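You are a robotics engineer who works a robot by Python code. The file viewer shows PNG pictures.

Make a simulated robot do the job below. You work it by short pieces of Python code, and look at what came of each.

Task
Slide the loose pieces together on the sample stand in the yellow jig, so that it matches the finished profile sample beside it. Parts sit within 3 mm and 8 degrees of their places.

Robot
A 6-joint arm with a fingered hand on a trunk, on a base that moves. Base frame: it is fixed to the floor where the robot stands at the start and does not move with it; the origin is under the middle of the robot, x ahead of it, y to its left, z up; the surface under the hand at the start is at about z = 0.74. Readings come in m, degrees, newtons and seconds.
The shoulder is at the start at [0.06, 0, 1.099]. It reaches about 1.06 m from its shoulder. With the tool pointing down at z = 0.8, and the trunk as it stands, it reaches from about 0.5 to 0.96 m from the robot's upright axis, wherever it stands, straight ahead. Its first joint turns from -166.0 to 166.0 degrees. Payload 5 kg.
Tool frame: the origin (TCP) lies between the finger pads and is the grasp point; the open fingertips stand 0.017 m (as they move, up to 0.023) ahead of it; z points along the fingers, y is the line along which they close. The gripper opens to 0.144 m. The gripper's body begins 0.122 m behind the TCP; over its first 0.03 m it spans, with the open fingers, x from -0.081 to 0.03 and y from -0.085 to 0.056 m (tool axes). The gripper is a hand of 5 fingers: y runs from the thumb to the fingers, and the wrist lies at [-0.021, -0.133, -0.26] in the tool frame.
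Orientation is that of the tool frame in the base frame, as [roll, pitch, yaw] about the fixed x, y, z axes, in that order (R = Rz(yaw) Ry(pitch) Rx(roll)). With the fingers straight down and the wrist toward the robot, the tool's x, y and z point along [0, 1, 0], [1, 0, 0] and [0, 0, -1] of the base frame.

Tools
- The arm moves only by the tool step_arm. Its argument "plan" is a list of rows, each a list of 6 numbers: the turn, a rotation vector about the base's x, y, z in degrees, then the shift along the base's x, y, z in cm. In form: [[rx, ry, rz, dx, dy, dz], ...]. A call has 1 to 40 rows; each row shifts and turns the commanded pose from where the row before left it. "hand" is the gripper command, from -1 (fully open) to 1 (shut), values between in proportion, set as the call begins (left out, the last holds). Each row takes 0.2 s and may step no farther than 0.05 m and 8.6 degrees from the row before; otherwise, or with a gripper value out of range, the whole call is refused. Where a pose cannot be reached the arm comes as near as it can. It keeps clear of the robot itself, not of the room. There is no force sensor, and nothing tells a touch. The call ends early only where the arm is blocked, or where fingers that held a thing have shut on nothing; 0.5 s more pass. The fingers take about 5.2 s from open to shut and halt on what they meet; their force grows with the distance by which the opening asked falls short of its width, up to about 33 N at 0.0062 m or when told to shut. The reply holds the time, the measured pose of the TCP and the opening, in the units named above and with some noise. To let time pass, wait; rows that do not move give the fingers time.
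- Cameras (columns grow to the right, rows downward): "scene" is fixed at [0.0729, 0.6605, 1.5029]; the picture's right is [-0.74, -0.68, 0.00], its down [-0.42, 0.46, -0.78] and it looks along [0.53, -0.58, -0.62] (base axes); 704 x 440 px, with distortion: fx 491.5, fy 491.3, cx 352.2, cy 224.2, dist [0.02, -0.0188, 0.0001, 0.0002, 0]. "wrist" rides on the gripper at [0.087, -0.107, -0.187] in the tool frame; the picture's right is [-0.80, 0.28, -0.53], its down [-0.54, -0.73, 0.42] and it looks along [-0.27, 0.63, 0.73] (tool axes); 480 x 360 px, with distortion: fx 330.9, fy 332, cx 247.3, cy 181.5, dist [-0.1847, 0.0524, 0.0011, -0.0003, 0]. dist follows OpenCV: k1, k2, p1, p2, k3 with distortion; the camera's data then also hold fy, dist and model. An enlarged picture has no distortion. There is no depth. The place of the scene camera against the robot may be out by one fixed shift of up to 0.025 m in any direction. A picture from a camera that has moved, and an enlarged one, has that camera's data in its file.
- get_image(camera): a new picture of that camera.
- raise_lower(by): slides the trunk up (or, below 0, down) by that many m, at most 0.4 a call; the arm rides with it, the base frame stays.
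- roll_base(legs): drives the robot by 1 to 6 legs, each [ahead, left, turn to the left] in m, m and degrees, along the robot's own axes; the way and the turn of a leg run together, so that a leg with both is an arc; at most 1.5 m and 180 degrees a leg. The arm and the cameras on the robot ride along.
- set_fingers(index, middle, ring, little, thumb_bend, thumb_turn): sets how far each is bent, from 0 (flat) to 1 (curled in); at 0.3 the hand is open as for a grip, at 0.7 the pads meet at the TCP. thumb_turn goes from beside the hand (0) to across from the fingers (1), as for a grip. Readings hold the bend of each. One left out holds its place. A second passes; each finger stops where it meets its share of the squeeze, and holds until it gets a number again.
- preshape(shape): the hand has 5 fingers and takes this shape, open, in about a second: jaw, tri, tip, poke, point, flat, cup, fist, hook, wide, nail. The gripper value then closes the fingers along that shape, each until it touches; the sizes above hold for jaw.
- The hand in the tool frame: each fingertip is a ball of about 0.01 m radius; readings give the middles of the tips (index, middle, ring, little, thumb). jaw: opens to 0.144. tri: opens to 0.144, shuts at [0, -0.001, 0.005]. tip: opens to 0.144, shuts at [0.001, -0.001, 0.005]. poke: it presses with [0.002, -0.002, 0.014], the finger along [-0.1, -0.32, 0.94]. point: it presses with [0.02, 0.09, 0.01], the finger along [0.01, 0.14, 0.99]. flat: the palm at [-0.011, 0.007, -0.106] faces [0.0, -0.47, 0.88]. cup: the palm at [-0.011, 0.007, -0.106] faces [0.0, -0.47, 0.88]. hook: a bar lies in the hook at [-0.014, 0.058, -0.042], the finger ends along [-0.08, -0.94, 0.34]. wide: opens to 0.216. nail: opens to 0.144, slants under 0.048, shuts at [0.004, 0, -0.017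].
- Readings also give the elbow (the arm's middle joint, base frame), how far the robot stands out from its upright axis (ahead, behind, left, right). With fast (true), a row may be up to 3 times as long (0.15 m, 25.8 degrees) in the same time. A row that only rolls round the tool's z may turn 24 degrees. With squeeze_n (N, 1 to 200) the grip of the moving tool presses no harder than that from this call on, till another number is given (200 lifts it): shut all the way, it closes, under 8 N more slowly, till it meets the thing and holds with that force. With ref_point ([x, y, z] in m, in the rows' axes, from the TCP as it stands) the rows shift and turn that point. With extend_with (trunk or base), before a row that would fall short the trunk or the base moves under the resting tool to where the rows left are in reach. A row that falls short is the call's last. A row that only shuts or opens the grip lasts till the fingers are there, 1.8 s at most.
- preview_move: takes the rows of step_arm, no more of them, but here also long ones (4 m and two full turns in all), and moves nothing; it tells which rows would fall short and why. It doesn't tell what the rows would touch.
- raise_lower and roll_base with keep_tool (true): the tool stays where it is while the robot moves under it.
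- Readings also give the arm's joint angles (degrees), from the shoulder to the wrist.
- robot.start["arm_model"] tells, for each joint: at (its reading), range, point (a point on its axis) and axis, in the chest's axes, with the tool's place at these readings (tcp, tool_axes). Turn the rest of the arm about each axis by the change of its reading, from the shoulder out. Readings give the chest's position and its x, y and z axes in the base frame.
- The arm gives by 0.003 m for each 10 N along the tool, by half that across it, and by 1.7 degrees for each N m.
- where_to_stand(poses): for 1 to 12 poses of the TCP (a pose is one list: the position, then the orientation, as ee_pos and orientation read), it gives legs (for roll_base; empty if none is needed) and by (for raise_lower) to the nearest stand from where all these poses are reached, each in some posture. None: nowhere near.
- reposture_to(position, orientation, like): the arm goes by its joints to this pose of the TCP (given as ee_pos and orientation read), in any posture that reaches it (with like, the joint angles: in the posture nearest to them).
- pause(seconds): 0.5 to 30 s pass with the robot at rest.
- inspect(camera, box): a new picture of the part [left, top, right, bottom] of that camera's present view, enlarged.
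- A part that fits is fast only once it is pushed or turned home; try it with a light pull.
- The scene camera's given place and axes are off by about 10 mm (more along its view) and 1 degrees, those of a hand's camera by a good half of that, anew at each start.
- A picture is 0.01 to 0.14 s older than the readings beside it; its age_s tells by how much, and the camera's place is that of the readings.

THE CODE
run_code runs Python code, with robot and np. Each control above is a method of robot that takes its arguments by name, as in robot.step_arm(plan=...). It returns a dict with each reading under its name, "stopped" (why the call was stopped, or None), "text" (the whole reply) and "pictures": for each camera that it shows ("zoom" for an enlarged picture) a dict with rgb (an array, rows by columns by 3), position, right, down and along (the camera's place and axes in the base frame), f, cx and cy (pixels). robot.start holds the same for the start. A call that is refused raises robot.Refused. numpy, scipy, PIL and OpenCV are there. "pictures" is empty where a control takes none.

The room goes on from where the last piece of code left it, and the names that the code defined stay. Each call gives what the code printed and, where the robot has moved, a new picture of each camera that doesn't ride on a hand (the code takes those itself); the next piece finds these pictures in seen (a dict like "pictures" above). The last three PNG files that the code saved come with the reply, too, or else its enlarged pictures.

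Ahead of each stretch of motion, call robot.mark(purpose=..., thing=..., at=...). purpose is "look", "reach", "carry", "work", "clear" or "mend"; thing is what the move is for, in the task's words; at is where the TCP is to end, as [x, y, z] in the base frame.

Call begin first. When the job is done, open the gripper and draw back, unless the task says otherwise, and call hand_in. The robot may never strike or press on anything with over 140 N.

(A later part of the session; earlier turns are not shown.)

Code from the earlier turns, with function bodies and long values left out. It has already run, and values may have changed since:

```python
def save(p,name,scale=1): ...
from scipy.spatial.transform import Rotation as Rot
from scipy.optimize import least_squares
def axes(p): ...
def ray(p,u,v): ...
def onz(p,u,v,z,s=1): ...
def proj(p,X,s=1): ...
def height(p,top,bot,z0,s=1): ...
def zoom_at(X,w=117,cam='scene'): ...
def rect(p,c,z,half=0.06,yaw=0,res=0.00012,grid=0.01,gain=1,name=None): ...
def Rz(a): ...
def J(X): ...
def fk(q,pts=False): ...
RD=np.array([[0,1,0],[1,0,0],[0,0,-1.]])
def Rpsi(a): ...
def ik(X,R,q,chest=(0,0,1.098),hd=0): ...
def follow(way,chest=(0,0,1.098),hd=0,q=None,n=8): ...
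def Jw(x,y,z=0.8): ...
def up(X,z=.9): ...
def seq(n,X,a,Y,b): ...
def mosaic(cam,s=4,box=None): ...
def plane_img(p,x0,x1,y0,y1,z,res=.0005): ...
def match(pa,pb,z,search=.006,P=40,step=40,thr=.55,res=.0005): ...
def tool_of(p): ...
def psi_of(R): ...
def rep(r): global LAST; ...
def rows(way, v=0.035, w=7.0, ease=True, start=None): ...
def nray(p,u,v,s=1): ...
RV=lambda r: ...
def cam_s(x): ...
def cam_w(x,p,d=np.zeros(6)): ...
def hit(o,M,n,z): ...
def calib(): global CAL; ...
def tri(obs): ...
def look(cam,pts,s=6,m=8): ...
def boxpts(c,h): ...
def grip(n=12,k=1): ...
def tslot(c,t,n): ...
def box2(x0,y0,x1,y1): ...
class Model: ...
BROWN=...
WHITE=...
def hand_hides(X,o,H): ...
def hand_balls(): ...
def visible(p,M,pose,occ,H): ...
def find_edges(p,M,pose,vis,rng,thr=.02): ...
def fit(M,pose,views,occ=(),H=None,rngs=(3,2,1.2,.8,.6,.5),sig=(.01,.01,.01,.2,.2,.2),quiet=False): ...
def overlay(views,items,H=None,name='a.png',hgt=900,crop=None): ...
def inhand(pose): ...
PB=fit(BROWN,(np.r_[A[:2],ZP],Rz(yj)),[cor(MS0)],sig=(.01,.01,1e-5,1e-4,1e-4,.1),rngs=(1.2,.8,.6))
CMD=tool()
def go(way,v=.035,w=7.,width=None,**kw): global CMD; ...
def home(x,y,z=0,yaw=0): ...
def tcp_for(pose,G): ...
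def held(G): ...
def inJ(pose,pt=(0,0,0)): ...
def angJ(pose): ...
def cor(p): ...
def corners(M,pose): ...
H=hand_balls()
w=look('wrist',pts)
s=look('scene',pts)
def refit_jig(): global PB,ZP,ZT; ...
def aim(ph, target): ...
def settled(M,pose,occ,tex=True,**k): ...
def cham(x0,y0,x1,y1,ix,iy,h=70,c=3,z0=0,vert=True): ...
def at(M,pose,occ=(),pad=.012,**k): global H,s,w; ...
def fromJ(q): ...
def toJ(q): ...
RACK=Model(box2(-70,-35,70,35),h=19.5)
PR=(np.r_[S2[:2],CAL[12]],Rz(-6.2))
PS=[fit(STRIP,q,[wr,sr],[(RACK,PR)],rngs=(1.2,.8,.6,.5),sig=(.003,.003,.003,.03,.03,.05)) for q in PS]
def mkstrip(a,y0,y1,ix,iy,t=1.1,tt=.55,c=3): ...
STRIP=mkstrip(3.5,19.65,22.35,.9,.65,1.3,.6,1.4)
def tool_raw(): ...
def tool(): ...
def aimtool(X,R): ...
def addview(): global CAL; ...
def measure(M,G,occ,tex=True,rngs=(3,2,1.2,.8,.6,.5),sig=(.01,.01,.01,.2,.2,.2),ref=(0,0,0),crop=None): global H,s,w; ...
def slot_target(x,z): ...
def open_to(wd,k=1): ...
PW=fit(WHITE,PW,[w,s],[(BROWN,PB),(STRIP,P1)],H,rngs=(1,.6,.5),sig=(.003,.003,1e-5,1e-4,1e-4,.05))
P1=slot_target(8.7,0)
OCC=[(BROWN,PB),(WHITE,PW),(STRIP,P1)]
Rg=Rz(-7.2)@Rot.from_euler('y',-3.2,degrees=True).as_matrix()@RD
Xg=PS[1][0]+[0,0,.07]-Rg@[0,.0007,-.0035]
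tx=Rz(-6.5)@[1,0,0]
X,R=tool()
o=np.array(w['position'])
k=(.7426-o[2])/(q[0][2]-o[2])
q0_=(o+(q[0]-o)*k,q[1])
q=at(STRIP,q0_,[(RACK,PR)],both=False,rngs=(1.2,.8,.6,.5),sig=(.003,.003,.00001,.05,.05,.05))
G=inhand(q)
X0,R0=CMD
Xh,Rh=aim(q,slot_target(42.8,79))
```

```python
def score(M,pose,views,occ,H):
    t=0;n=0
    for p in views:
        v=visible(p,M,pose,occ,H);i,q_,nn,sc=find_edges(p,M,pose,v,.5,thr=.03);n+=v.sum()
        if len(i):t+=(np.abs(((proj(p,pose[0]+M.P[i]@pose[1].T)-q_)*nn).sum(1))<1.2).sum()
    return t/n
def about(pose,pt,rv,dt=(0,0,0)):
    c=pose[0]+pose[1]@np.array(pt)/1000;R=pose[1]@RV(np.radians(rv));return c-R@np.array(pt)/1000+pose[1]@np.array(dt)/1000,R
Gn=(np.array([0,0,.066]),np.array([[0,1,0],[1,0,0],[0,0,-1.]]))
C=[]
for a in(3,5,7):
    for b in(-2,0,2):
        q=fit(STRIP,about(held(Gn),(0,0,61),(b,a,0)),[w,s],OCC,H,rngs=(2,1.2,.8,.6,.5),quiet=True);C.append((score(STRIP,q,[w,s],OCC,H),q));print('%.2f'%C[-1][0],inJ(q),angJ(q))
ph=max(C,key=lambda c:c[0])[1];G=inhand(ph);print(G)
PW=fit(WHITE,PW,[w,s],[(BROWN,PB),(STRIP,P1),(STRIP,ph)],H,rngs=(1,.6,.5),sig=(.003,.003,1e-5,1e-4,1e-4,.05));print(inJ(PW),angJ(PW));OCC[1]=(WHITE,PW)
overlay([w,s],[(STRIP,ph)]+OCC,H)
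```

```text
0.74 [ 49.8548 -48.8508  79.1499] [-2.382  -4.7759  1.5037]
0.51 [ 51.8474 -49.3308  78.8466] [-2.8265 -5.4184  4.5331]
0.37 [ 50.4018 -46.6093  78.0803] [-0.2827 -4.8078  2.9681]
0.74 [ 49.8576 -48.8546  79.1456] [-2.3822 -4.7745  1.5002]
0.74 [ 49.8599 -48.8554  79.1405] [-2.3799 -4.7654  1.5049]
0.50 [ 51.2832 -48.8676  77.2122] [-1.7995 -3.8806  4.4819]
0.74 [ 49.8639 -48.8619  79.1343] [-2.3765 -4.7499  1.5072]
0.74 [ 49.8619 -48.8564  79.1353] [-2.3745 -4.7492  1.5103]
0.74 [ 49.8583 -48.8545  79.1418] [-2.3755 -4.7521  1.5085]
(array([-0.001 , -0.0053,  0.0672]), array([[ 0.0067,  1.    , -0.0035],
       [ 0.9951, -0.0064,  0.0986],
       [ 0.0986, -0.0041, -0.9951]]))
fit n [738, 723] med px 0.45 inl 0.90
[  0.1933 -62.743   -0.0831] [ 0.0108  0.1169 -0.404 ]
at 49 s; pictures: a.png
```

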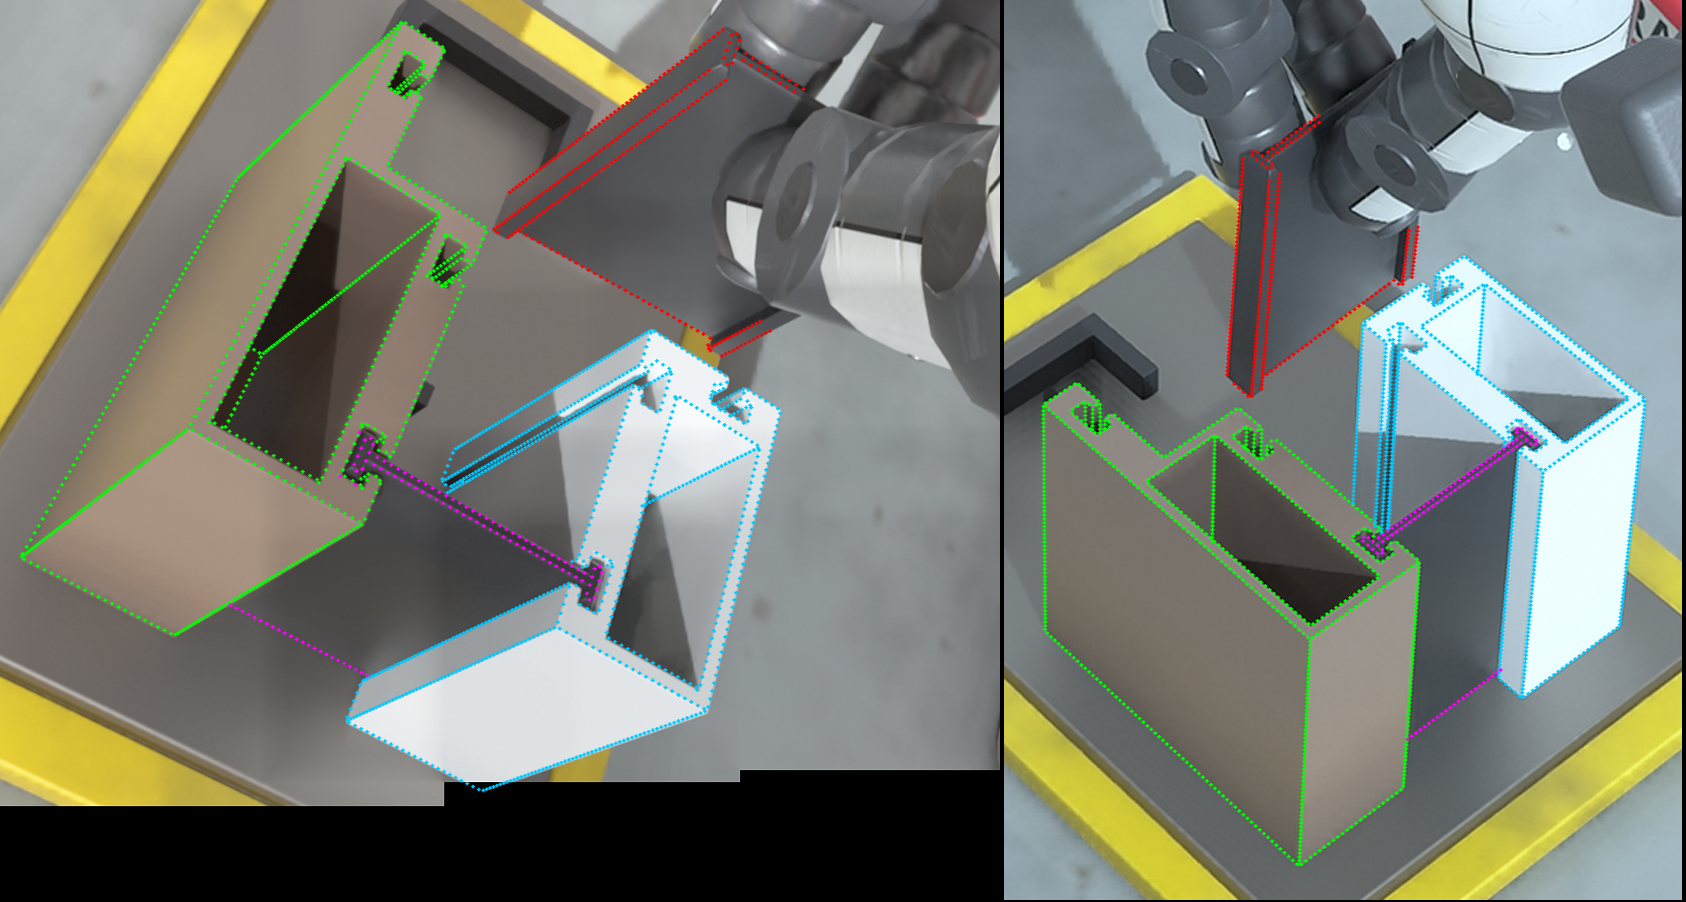

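```python
print(inJ(slot_target(42.8,72)),angJ(slot_target(42.8,72)))
go([aim(ph,slot_target(42.8,77)),aim(ph,slot_target(42.8,72.8))],v=.004,w=2.5)
ph=measure(STRIP,G,OCC,rngs=(1.5,1,.8,.6,.5),crop=np.array(boxpts(home(42.8,-46,78)[0],[.012,.026,.012])))
```

```text
[ 42.882  -45.8724  72.    ] [ 0.     -0.      0.2219]
t 50.3 stop None ee [0.4735, 0.1707, 0.8868] [174.2, -0.2, 83.6] cam-tcp [0.4728 0.1694 0.8878] psi -6.31 z [ 0.103  -0.0081 -0.9947] w 0.0 
 bend [0.7, 0.7, 1.0, 1.0, 0.7, 1.0] tips [[12.2, 9.2, 5.5], [-11.5, 9.5, 5.1], [-34.9, -5.3, -92.9], [-51.2, -7.3, -99.5], [-0.7, -9.9, 3.5]] q [-44.6, -17.9, 0.0, 141.5, -66.9, 46.7, 77.2]
 err mm [-2.4097  1.8092 -0.0214] deg [ 0.0836  0.2969 -0.099 ]
matches 271 inliers 264 rms mm 0.22 mean shift [ 1.3451 -8.4466]
view corr [ 1.1543  0.2593 -0.1785 -0.1438  0.7849 -1.4068]
fit n [234, 222] med px 0.43 inl 0.84
brown check [-0.2569 -0.0228  0.0066]
brown check [-0.0844  0.0305  0.0012]
part [ 42.2746 -45.7524  72.8763] [0.4077 0.0391 0.3599]
at 50 s; pictures: scene, a.png
```

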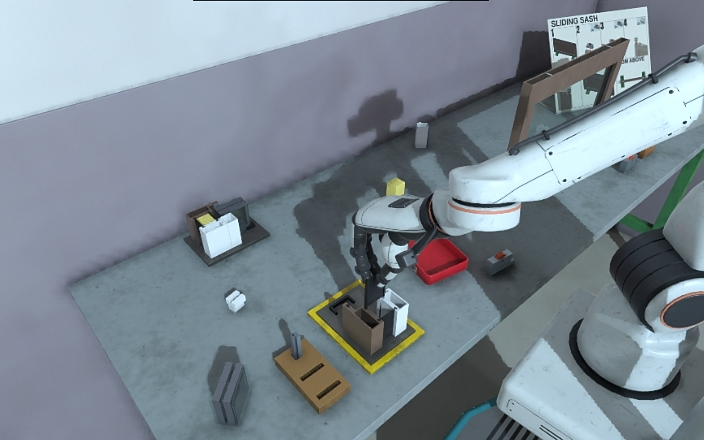

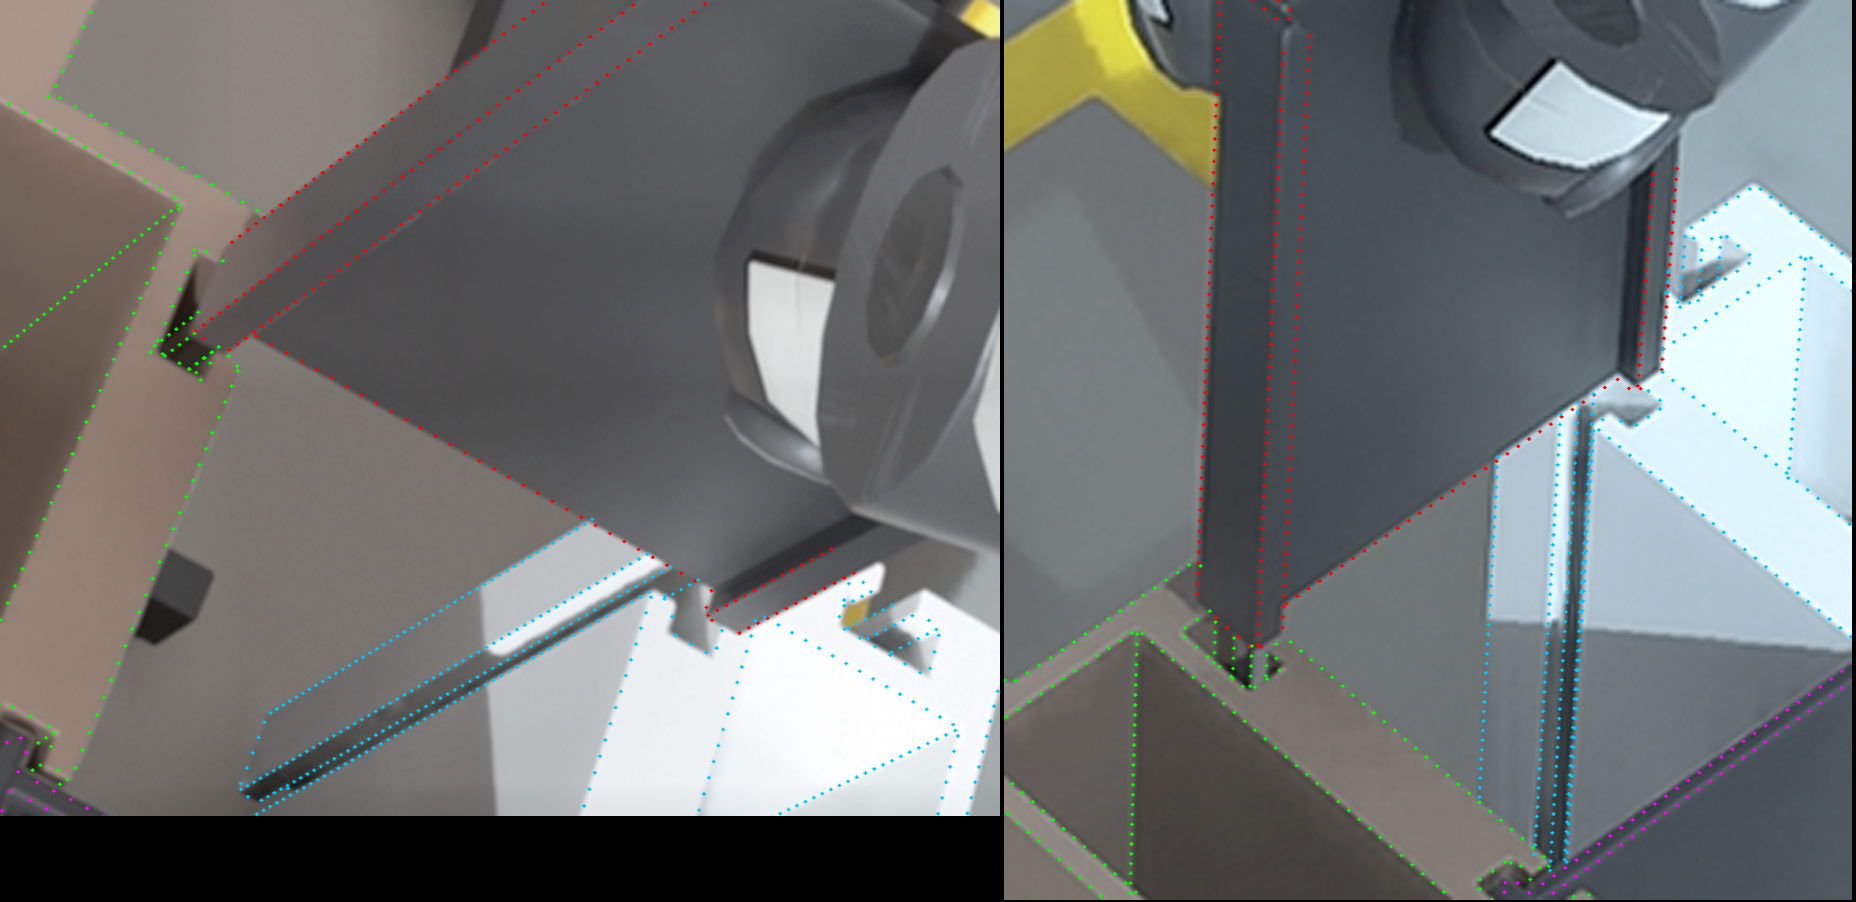

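```python
G=inhand(ph)
robot.mark(purpose='work',thing='second black strip',at=list(aim(ph,slot_target(42.8,22))[0]))
go([aim(ph,slot_target(42.7,71)),aim(ph,slot_target(42.7,60))],v=.003)
ph=measure(STRIP,G,OCC,rngs=(2,1.5,1,.8,.6,.5))
```

```text
t 52.1 stop None ee [0.4747, 0.1696, 0.8738] [174.0, 0.4, 83.6] cam-tcp [0.4739 0.1693 0.875 ] psi -6.25 z [ 0.1036 -0.021  -0.9944] w 0.0 
 bend [0.7, 0.7, 1.0, 1.0, 0.7, 1.0] tips [[12.2, 9.2, 5.5], [-11.5, 9.5, 5.1], [-34.9, -5.3, -92.9], [-51.2, -7.3, -99.5], [-0.7, -9.9, 3.5]] q [-44.9, -16.3, 0.0, 142.2, -69.1, 46.0, 80.3]
 err mm [-1.8199  1.4178  0.0401] deg [-0.2481  0.2572  0.0271]
matches 242 inliers 216 rms mm 0.22 mean shift [ 1.6422 -9.9889]
view corr [ 0.4556 -0.2684  0.0848  1.403   1.3599 -1.5101]
fit n [216, 190] med px 0.47 inl 0.83
brown check [-0.1836 -0.0779  0.0104]
brown check [-0.0881  0.038   0.001 ]
part [ 42.978 -46.274  60.42 ] [ 0.5207 -0.0279  0.5757]
at 52 s; pictures: scene, a.png
```

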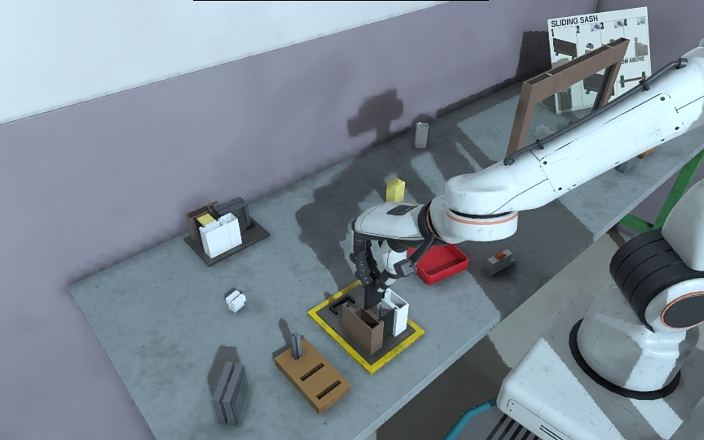

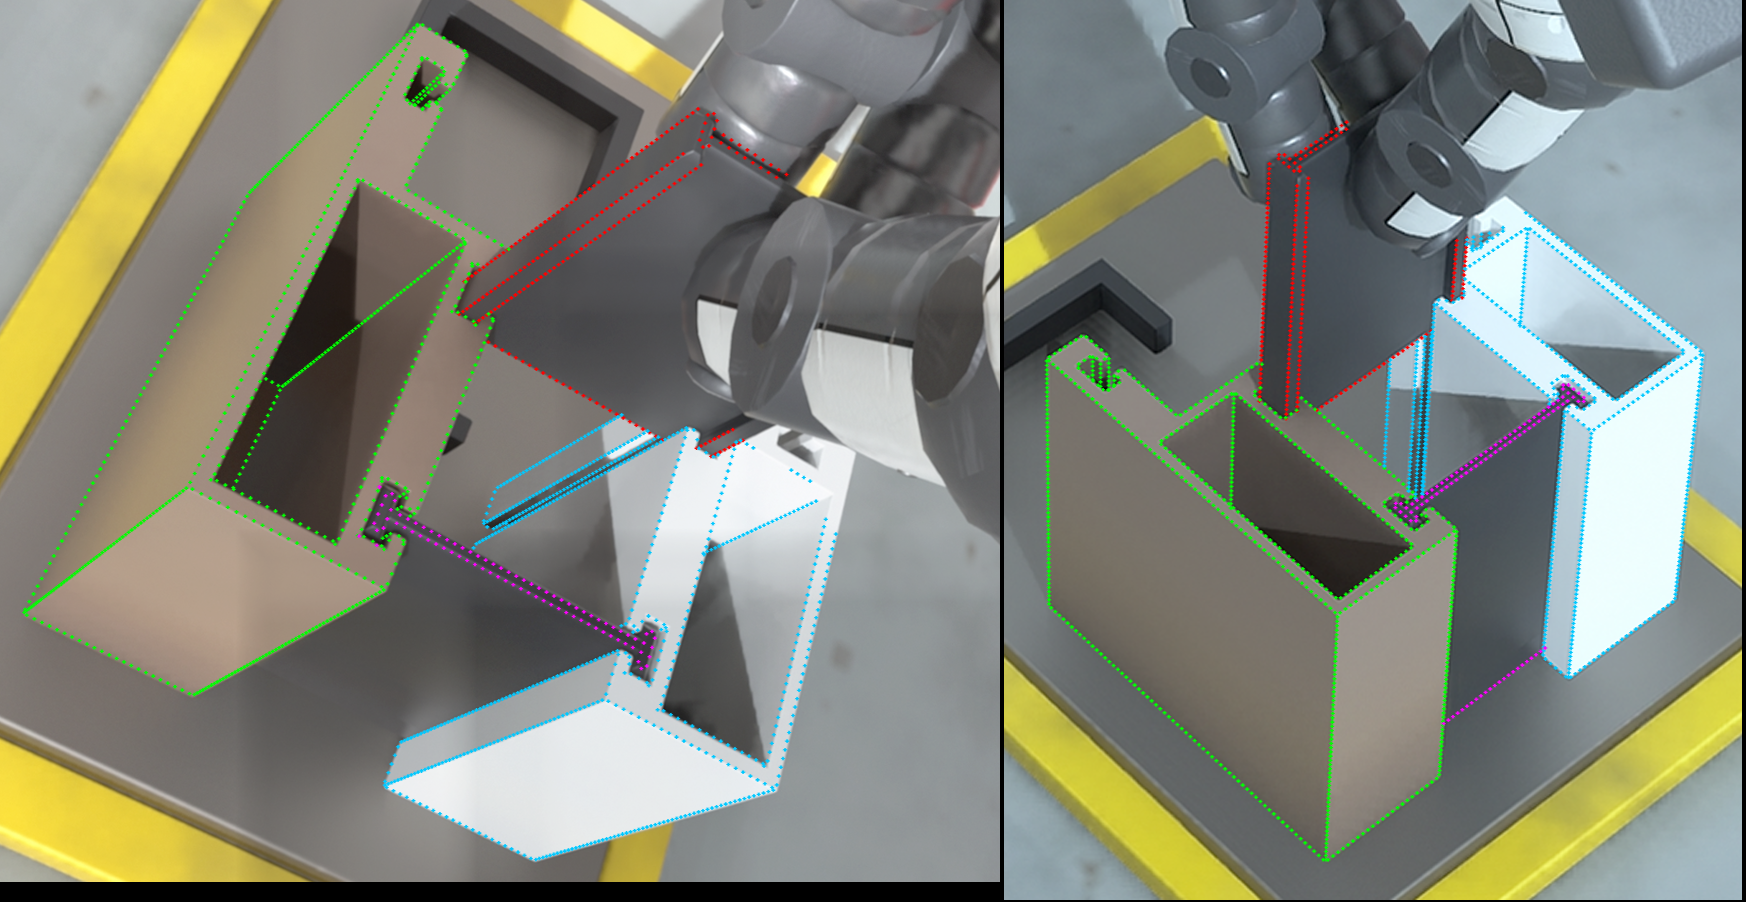

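```python
G=inhand(ph)
r=go([aim(ph,slot_target(42.8,21))],v=.007)
assert r['stopped'] is None and tool()[0][2]-CMD[0][2]<.003
robot.mark(purpose='clear',thing='second black strip',at=list(CMD[0]))
open_to(.016)
P2=slot_target(42.8,0)
settled(STRIP,P2,OCC,rngs=(1,.8,.6,.5),sig=(.001,.001,.002,.005,.005,.02))
OCC.append((STRIP,P2))
sg=look('scene',boxpts([.53,.315,.785],[.02,.02,.035]));save(sg,'b.png',1.5)
```

```text
t 54.0 stop None ee [0.4754, 0.1712, 0.8347] [174.1, 0.7, 83.2] cam-tcp [0.474  0.171  0.8351] psi -6.77 z [ 0.1024 -0.0232 -0.9945] w 0.0 
 bend [0.7, 0.7, 1.0, 1.0, 0.7, 1.0] tips [[12.2, 9.2, 5.5], [-11.5, 9.5, 5.1], [-34.9, -5.3, -92.9], [-51.2, -7.3, -99.5], [-0.7, -9.9, 3.5]] q [-45.3, -11.0, 0.0, 144.3, -76.2, 42.6, 92.0]
 err mm [-1.6961  2.1043 -0.4092] deg [ 0.1956  0.2276 -0.1546]
t 55.7 stop None ee [0.4756, 0.1706, 0.8359] [174.1, 0.7, 83.3] cam-tcp [0.4753 0.1702 0.8358] psi -6.66 z [ 0.1039 -0.0215 -0.9944] w 0.0153 
 bend [0.65, 0.66, 0.95, 0.97, 0.66, 1.0] tips [[11.8, 18.5, 5.6], [-12.0, 18.1, 6.4], [-34.9, -10.5, -78.6], [-52.4, -11.0, -89.4], [0.8, -19.1, 3.4]] q [-45.2, -11.1, 0.0, 144.3, -76.1, 42.6, 91.9]
matches 206 inliers 200 rms mm 0.22 mean shift [ 1.9005 -7.928 ]
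view corr [-0.3079  0.2124  0.4359 -0.1381  1.7282 -2.1751]
fit n [35, 42] med px 0.38 inl 0.92
brown check [-0.2261 -0.0621  0.0156]
brown check [-0.1175  0.0589  0.001 ]
part [ 43.3455 -46.704   -1.3827] [ 0.0356  0.1733 -0.6346]
at 56 s; pictures: scene, a.png, b.png
```

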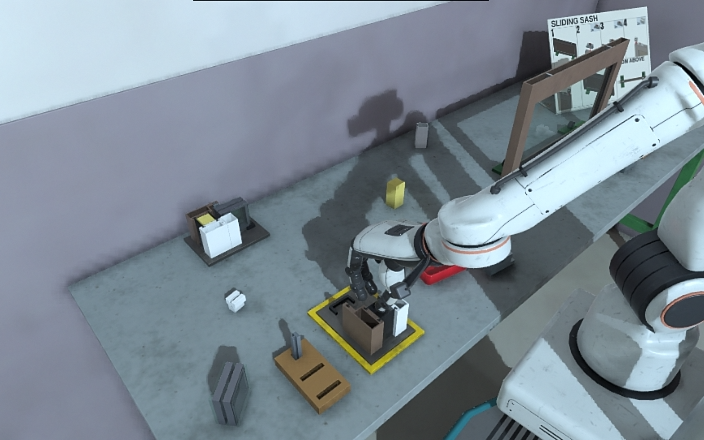

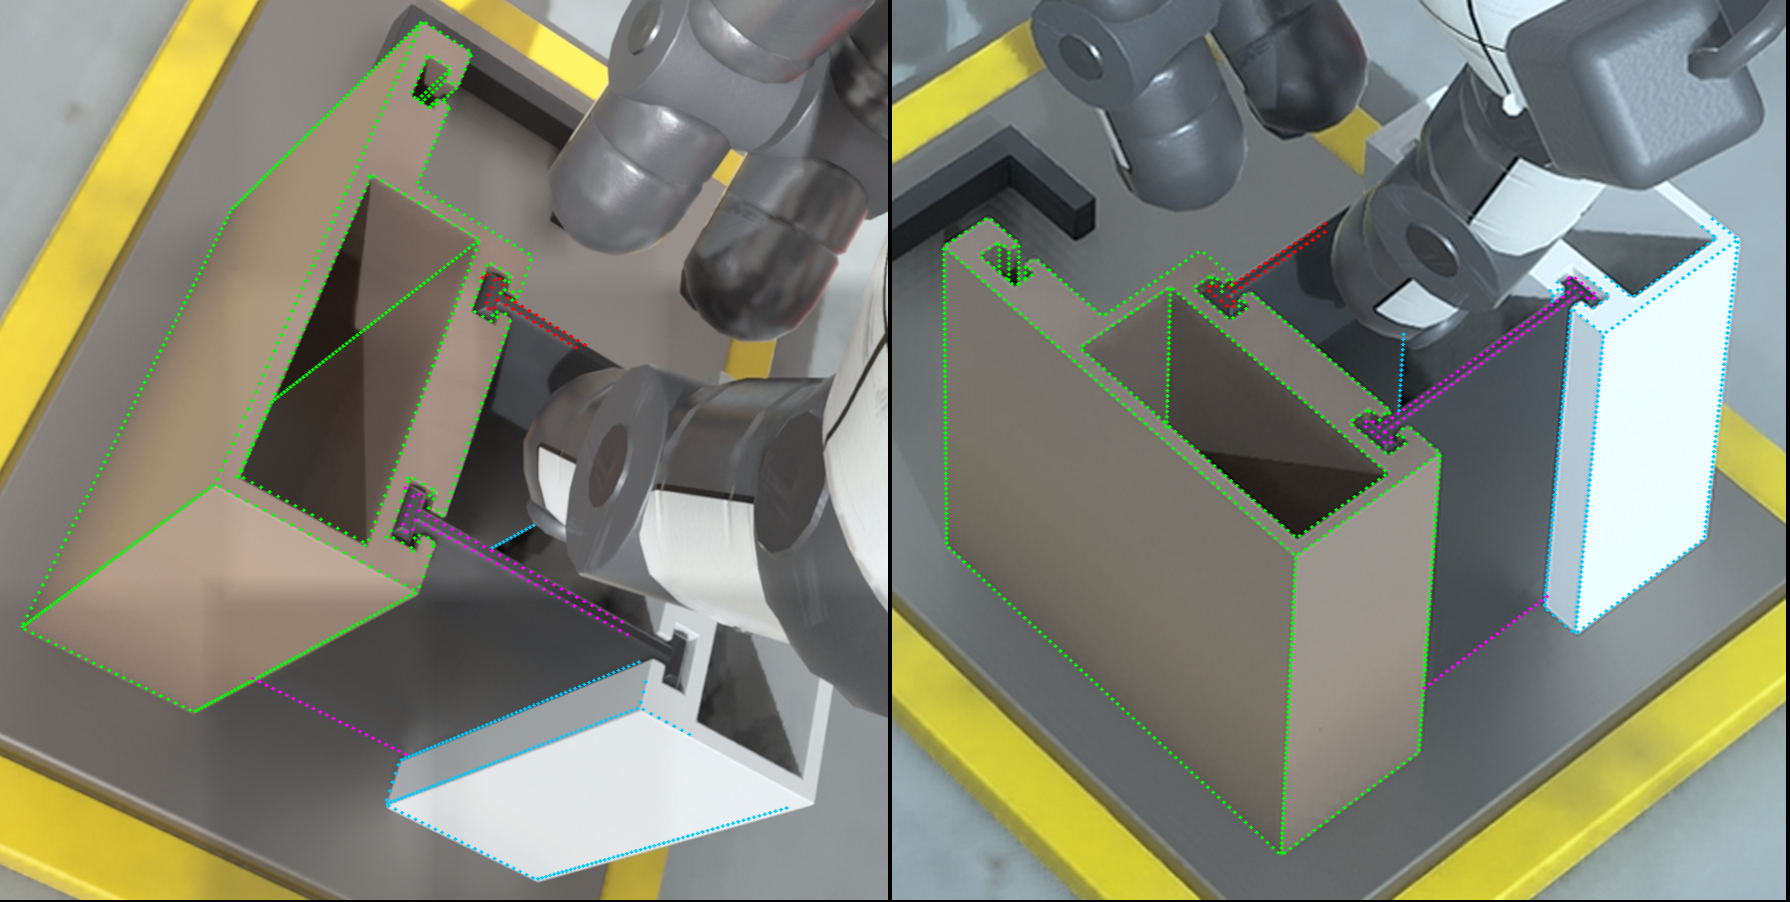

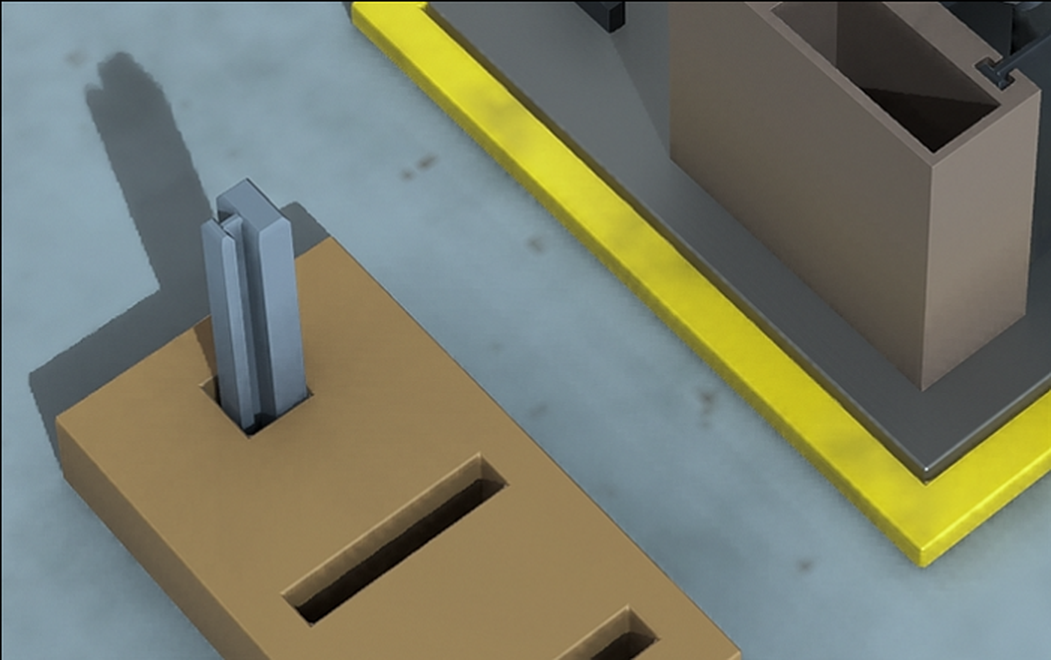

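```python
GASK=Model([(-6.9,-12.15),(6.9,-12.15),(6.9,-4.5),(1.3,-4.5),(1.3,-1.35),(3.5,-1.35),(3.5,1.35),(-3.5,1.35),(-3.5,-1.35),(-1.3,-1.35),(-1.3,-4.5),(-6.9,-4.5)],
   edges=cham(-3.5,-1.35,3.5,1.35,.9,.65,c=1.4)+cham(-6.9,-12.15,6.9,-4.5,.9,.9,c=1.4));GASK.z0=1.2
g0=onz(sg,218,228,.8125,1.5)
PG=fit(GASK,(g0-[0,0,.07],Rz(-6.2)),[sg],[(RACK,PR)],rngs=(1,.8,.6,.5),sig=(.003,.003,1e-5,.003,.003,.05));print(PG[0],Rot.from_matrix(PG[1]).as_euler('xyz',True))
overlay([sg],[(GASK,PG)],name='b.png',hgt=700)
Rg=Rpsi(-6.2);Xg=PG[0]+PG[1]@[0,-.0083,.07-.006]
X0,R0=CMD
robot.mark(purpose='reach',thing='grey gasket',at=list(Xg))
go([(X0+[.008,.02,.03],None)],v=.02)
rep(robot.preshape(shape='tip'))
off=np.array([.0015,-.002,0])
go([(up(Xg+off,.86),Rg),(up(Xg+off,.838),None)],v=.012,width=.028)
addview()
q=at(GASK,PG,[(RACK,PR)],both=False,rngs=(1.2,.8,.6,.5),sig=(.003,.003,.00001,.001,.001,.02))
```

```text
fit n [264] med px 0.27 inl 1.00
[0.5306 0.3182 0.7425] [-0.0113 -0.0201 -6.1784]
t 57.0 stop None ee [0.4832, 0.1907, 0.8643] [174.1, 0.7, 83.2] cam-tcp [0.4833 0.1906 0.8645] psi -6.70 z [ 0.1012 -0.0239 -0.9946] w 0.0153 
 bend [0.65, 0.66, 0.95, 0.96, 0.66, 1.0] tips [[11.8, 18.5, 5.6], [-12.0, 18.1, 6.4], [-35.2, -10.0, -78.5], [-50.0, -10.4, -88.0], [0.8, -19.1, 3.4]] q [-46.8, -11.2, 0.0, 139.4, -71.3, 46.6, 84.5]
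 err mm [-0.3992  1.6921 -0.9695] deg [ 0.1467  0.302  -0.0868]
t 57.9 stop None ee [0.4829, 0.19, 0.8652] [174.1, 0.7, 83.2] cam-tcp [0.4829 0.1902 0.8657] psi -6.72 z [ 0.1035 -0.0207 -0.9944] w 0.1441 
 bend [0.3, 0.92, 0.95, 0.96, 0.32, 0.97] tips [[1.2, 80.6, 3.3], [-13.6, -4.2, -66.5], [-35.2, -10.0, -78.5], [-50.0, -10.4, -88.0], [0.3, -83.1, 3.5]] q [-46.8, -11.3, 0.0, 139.4, -71.3, 46.6, 84.4]
t 61.3 stop None ee [0.5307, 0.3117, 0.8372] [-179.5, 0.2, 83.4] cam-tcp [0.5298 0.3109 0.8368] psi -6.52 z [-0.0073 -0.0016 -1.    ] w 0.0271 
 bend [0.62, 0.93, 0.95, 0.96, 0.62, 1.0] tips [[1.6, 23.6, 6.4], [-13.9, -5.4, -67.1], [-36.5, -9.8, -78.8], [-51.3, -10.9, -88.2], [-0.3, -26.5, 3.8]] q [-49.8, 10.5, 0.0, 117.3, -61.4, 48.1, 78.5]
 err mm [-1.4366  2.8732 -1.194 ] deg [-0.0926  0.4169 -0.3194]
matches 210 inliers 193 rms mm 0.24 mean shift [  0.799 -11.41 ]
view corr [ 0.7015 -0.5056  1.0343 -0.8057  0.2187 -1.5276]
fit n [241] med px 0.40 inl 0.86
[0.5306 0.318  0.7425] [ 0.0485 -0.0554 -6.0856] top in tool [ 7.5819 -0.61   25.317 ]
at 61 s; pictures: scene, b.png, a.png
```

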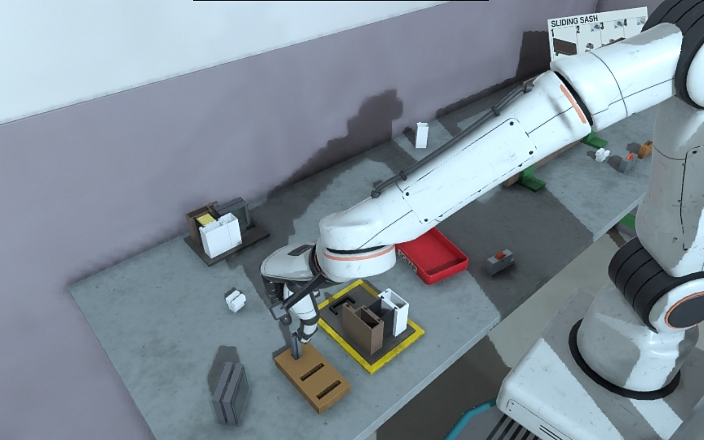

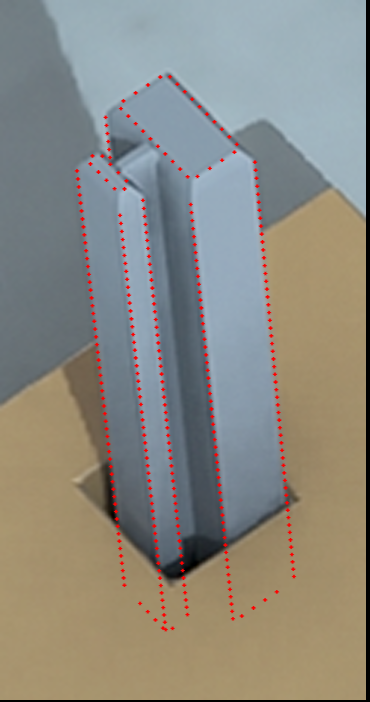

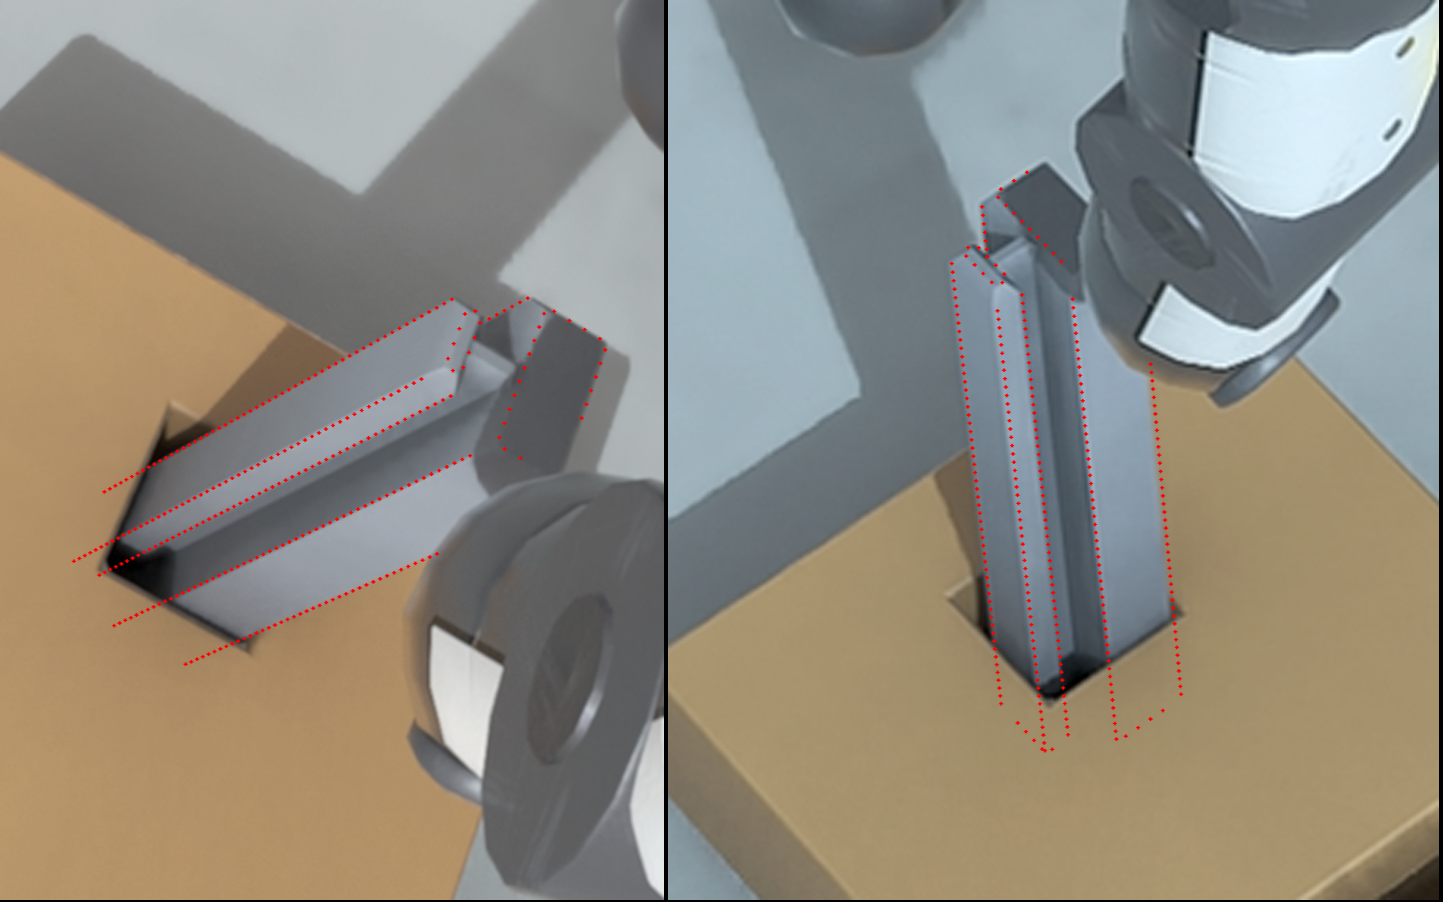

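```python
Rg=Rz(-7.2)@Rot.from_euler('y',-3.,degrees=True).as_matrix()@RD
Xg=q[0]+q[1]@[0,-.0083,.061]-Rg@[.0004,-.001,.005]
go([aimtool(up(Xg,.826),Rg),aimtool(Xg,Rg)],v=.01);addview()
q=at(GASK,PG,[(RACK,PR)],both=False,rngs=(1.2,.8,.6,.5),sig=(.003,.003,.00001,.001,.001,.02))
g=inhand(q);e=(g[0]+g[1]@[0,-.0083,.061])*1000;print('grip point in tool',e,score(GASK,q,[w],[(RACK,PR)],H))
if abs(e[0]-.4)<1.3 and abs(e[1]+1)<2 and score(GASK,q,[w],[(RACK,PR)],H)>.5:
    grip(8);addview()
    q=at(GASK,q,[(RACK,PR)],both=False,rngs=(2,1.2,.8,.6,.5),sig=(.002,.002,.00001,.02,.02,.05));print(inhand(q))
```

```text
t 62.6 stop None ee [0.5313, 0.3094, 0.8087] [177.0, -0.3, 83.0] cam-tcp [0.5306 0.3084 0.8077] psi -7.05 z [ 0.0541 -0.0027 -0.9985] w 0.031 
 bend [0.62, 0.93, 0.95, 0.96, 0.62, 1.0] tips [[4.6, 23.9, 5.1], [-16.0, -4.3, -65.9], [-36.5, -9.8, -78.8], [-51.3, -10.9, -88.2], [-0.3, -26.5, 3.8]] q [-51.3, 12.7, 0.0, 120.8, -71.3, 45.6, 92.0]
 err mm [-0.569   1.5845 -1.0471] deg [ 0.1012  0.303  -0.2541]
matches 183 inliers 172 rms mm 0.23 mean shift [  1.796  -12.9228]
view corr [-0.2328  0.7638  0.6902  0.5998  0.8279  0.8992]
fit n [226] med px 0.39 inl 0.81
[0.5304 0.3183 0.7425] [ 0.1068 -0.0723 -5.9242] top in tool [ 8.9972 -0.8887 -4.1768]
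grip point in tool [ 0.6758 -1.2013  4.798 ] 0.7929515418502202
t 64.3 stop None ee [0.5312, 0.3093, 0.8089] [177.0, -0.3, 83.1] cam-tcp [0.5305 0.3083 0.8079] psi -7.03 z [ 0.0542 -0.0029 -0.9985] w 0.0117 
 bend [0.66, 0.97, 0.98, 1.0, 0.68, 1.0] tips [[3.0, 16.9, 6.3], [-13.3, -5.7, -75.7], [-34.9, -10.7, -86.4], [-50.5, -10.1, -95.3], [-1.0, -12.8, 3.9]] q [-51.3, 12.7, 0.0, 120.8, -71.3, 45.6, 92.0]
matches 186 inliers 157 rms mm 0.26 mean shift [  1.0415 -14.5717]
view corr [-0.2438  0.7805  0.6558  0.7473  0.7389  0.957 ]
fit n [164] med px 0.34 inl 0.89
[0.5309 0.3175 0.7425] [-0.353   1.4978 -5.0069] top in tool [ 8.9201  1.687  -3.7993]
(array([ 0.0081, -0.0039,  0.066 ]), array([[ 0.0341,  0.9994,  0.0114],
       [ 0.9962, -0.0349,  0.0792],
       [ 0.0795,  0.0087, -0.9968]]))
at 64 s; pictures: scene, a.png
```

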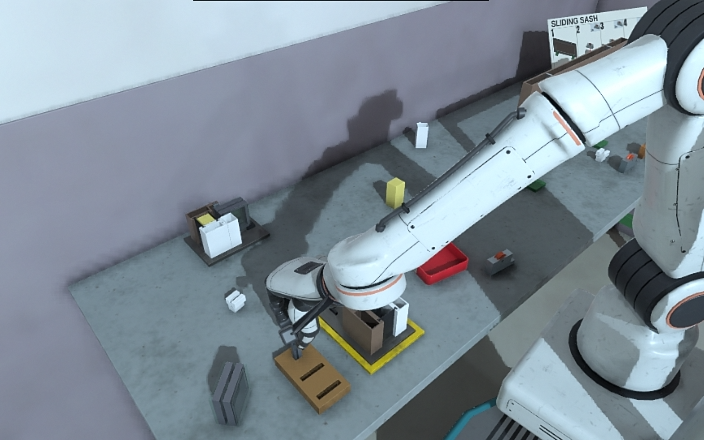

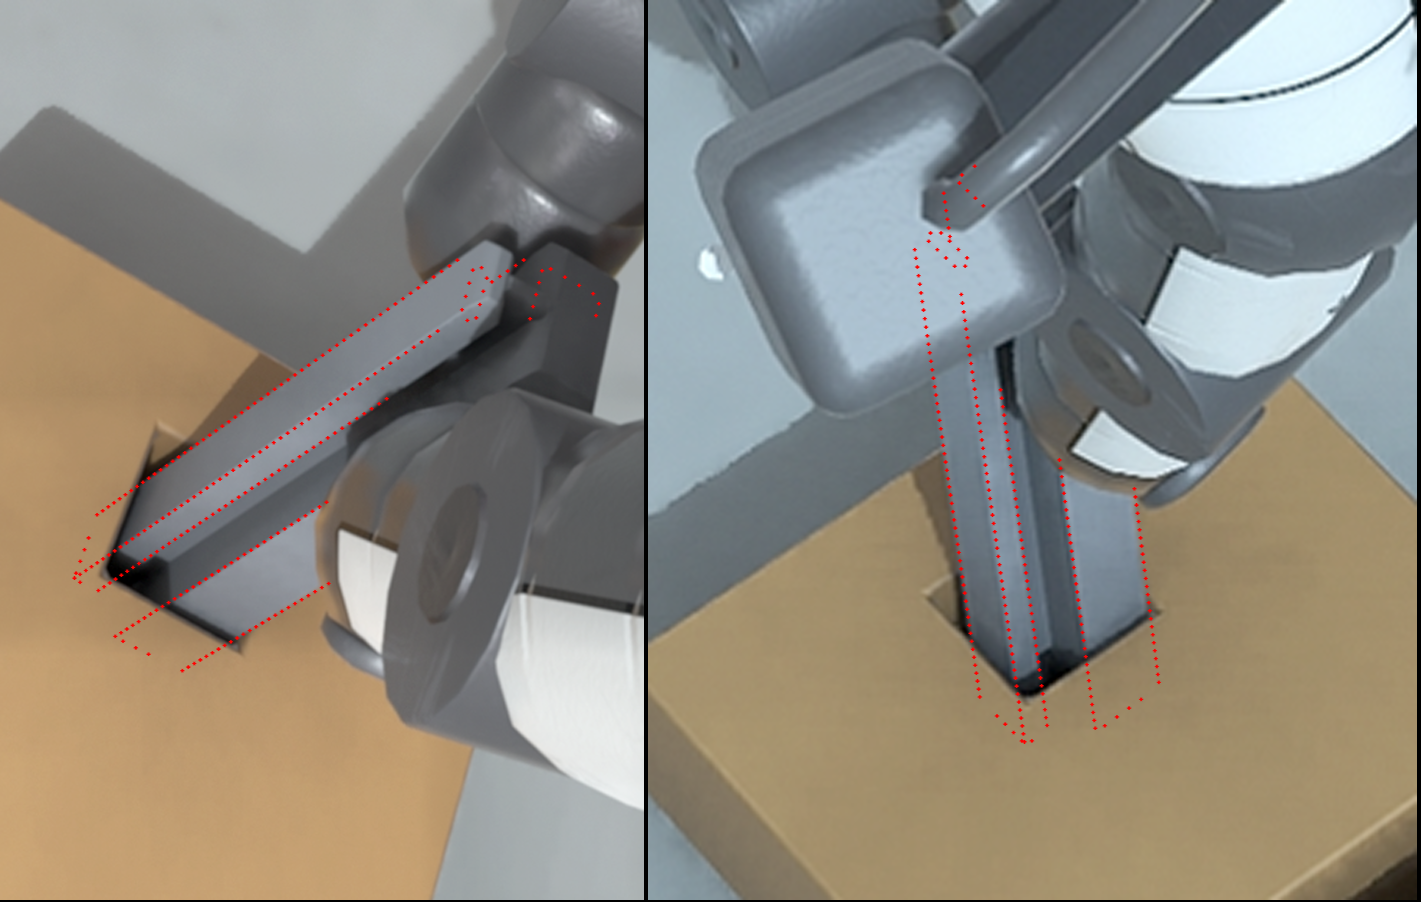

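```python
G=inhand(q);X0,R0=CMD
def gask_target(z):return home(68.7,-4.9,z)
robot.mark(purpose='carry',thing='grey gasket',at=list(aim(q,gask_target(20))[0]))
go([(X0+[.001,0,.025],None),(X0+[.001,0,.09],None)],v=.014)
addview();H=hand_balls();c=corners(GASK,held(G));pts=np.vstack([c+.015,c-.015]);w=look('wrist',pts);s=look('scene',pts)
def multi(M,p0,pt,occ,views,rvs,rngs=(2,1.2,.8,.6,.5),sig=(.003,.003,.002,.2,.2,.2)):
    C=[]
    for rv in rvs:
        q=fit(M,about(p0,pt,rv),views,occ,H,rngs=rngs,sig=sig,quiet=True);C.append((score(M,q,views,occ,H),q))
    C.sort(key=lambda c:-c[0])
    for sc,q in C[:4]:print('%.2f'%sc,inJ(q),angJ(q))
    return C[0][1]
ph=multi(GASK,held(G),(0,-8.3,61),[],[w,s],[(a,b,c) for a in(-2,2) for b in(0,2,4) for c in(-6,0)])
overlay([w,s],[(GASK,ph)],H,crop=pts);print(inhand(ph))
```

```text
t 66.5 stop None ee [0.5316, 0.3093, 0.8993] [177.0, -0.4, 83.0] cam-tcp [0.5299 0.3089 0.8991] psi -7.02 z [ 0.0548 -0.0026 -0.9985] w 0.013 
 bend [0.66, 1.0, 1.0, 1.0, 0.68, 1.0] tips [[1.2, 15.9, 4.6], [-11.8, -2.9, -82.8], [-35.1, -5.9, -93.0], [-52.1, -7.6, -99.7], [-2.3, -14.0, 2.8]] q [-51.1, 4.8, 0.0, 115.9, -62.8, 54.4, 74.3]
 err mm [-2.1997  2.0693  0.4044] deg [ 0.1087  0.2679 -0.221 ]
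matches 215 inliers 207 rms mm 0.21 mean shift [  1.4847 -11.141 ]
view corr [ 2.1658 -0.3616  0.1463  1.4351  0.8444  0.2076]
0.86 [ 83.0098 104.2101  85.9646] [-4.3236 -2.959   2.8595]
0.85 [ 82.8798 104.2931  86.1526] [-4.3212 -2.9583  2.7829]
0.56 [ 84.024  105.0995  89.3619] [ -1.9266   1.1041 -21.4995]
0.51 [ 86.0418 103.8284  86.8891] [ -3.8638  -4.4365 -21.6593]
(array([ 0.0043, -0.0038,  0.0658]), array([[ 0.0642,  0.9948,  0.0789],
       [ 0.9979, -0.0643, -0.0008],
       [ 0.0043,  0.0788, -0.9969]]))
at 67 s; pictures: scene, a.png
```

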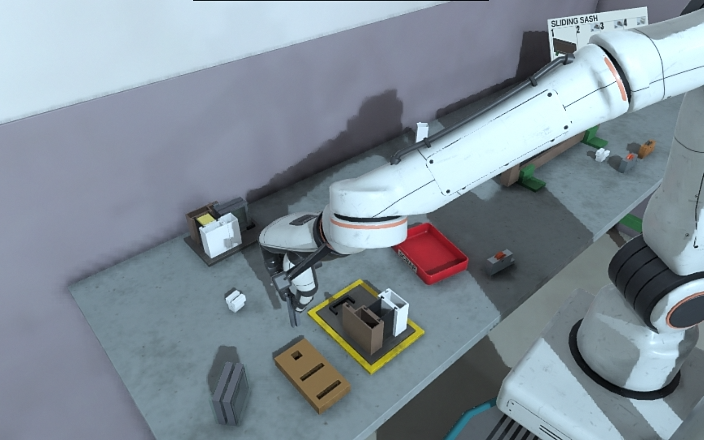

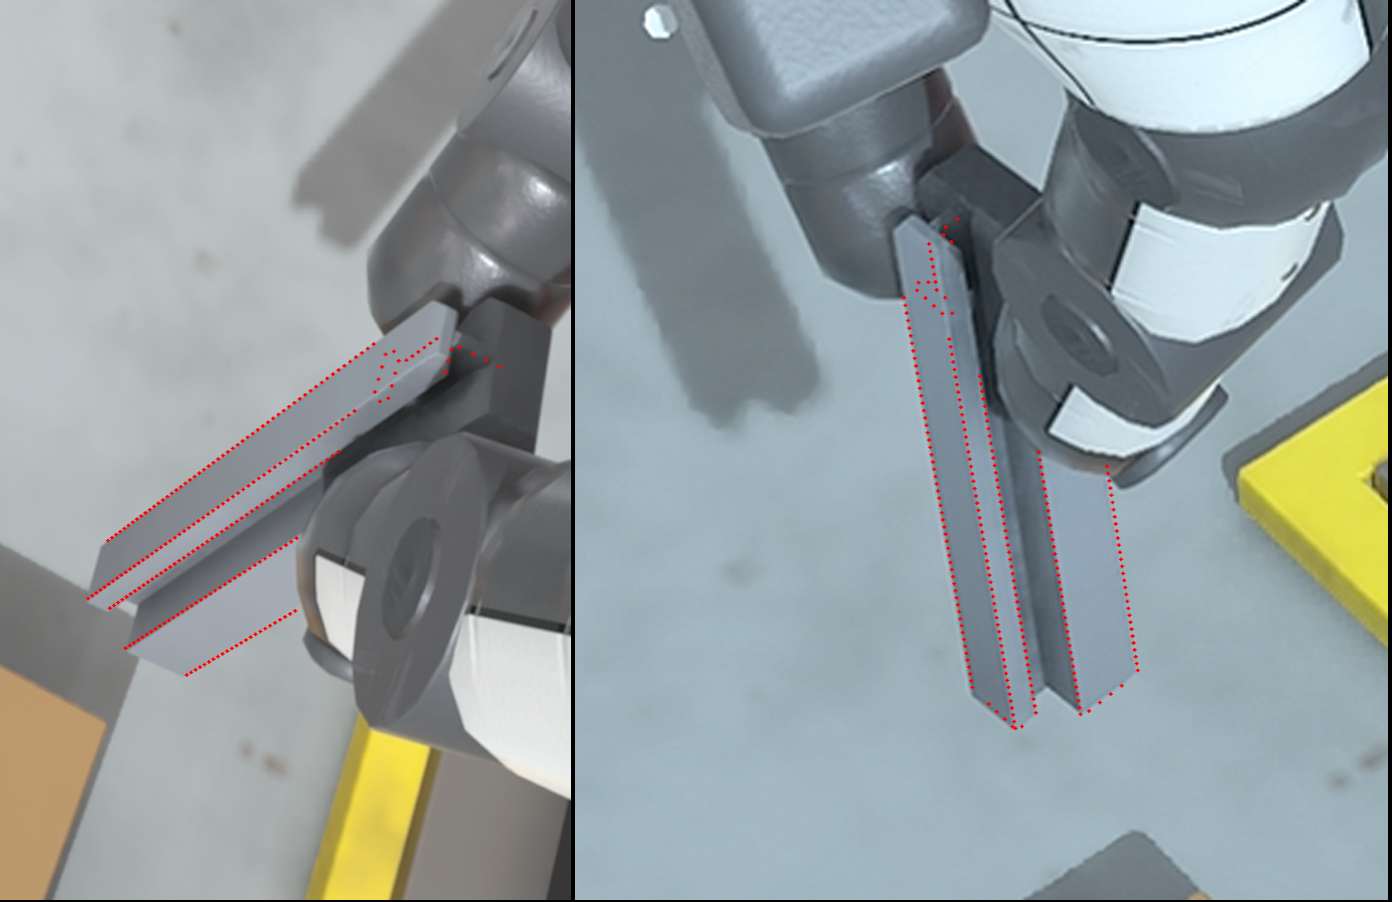

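```python
def ovmap(views,crop,hgt=900):
    out=[];x0=0
    for p in views:
        uv=proj(p,crop);l,t=np.maximum(uv.min(0)-25,0).astype(int);r,b=(uv.max(0)+25).astype(int);im=p['rgb'][t:b,l:r];k=min(hgt/im.shape[0],1000/im.shape[1])
        out.append((x0,k,l,t));x0+=int(round(im.shape[1]*k))+4
    return out
def pnp(p0,views,crop,obs):
    mp=ovmap(views,crop)
    def P(x):return p0[0]+x[:3],RV(x[3:])@p0[1]
    def f(x):
        t,R=P(x);r=[]
        for i,X,(u,v) in obs:
            x0,k,l,tt=mp[i];r+=list(proj(views[i],t+R@np.array(X)/1000)[0]-[(u-x0+.5)/k-.5+l,(v+.5)/k-.5+tt])
        return np.array(r)
    s_=least_squares(f,np.zeros(6),x_scale=[.001]*3+[.02]*3);print('pnp res',np.round(s_.fun,1));return P(s_.x)
q=pnp(ph,[w,s],pts,[(0,(2.6,.7,70),(437,301)),(0,(-3.5,1.35,1.4),(87,599)),(0,(-6.9,-12.15,1.4),(185,676)),(0,(6,-11.25,70),(549,326)),(1,(2.6,-.7,70),(908,215)),(1,(-2.6,.7,0),(1016,728)),(1,(-6.9,-12.15,1.4),(1138,670)),(1,(6,-11.25,70),(972,146))])
print(inJ(q),angJ(q))
ph=fit(GASK,q,[w,s],[],H,rngs=(.8,.6,.5));print(inJ(ph),angJ(ph),score(GASK,ph,[w,s],[],H));overlay([w,s],[(GASK,ph)],H,crop=pts);print(inhand(ph))
```

```text
pnp res [ 0.6 -0.2 -0.   0.1  0.1  0.2 -0.7  0.3  0.2  0.8 -0.1 -0.3 -0.3  0.  -0.4 -1. ]
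[ 82.0517 104.8249  87.502 ] [-1.3362  2.9513  3.1155]
fit n [234, 238] med px 0.45 inl 0.92
[ 80.5087 105.8815  89.7277] [-0.5771  2.9631  3.5427] 0.911578947368421
(array([ 0.006 , -0.0061,  0.0619]), array([[ 0.0734,  0.9971,  0.0178],
       [ 0.9917, -0.0748,  0.1048],
       [ 0.1058,  0.01  , -0.9943]]))
at 67 s; pictures: a.png
```

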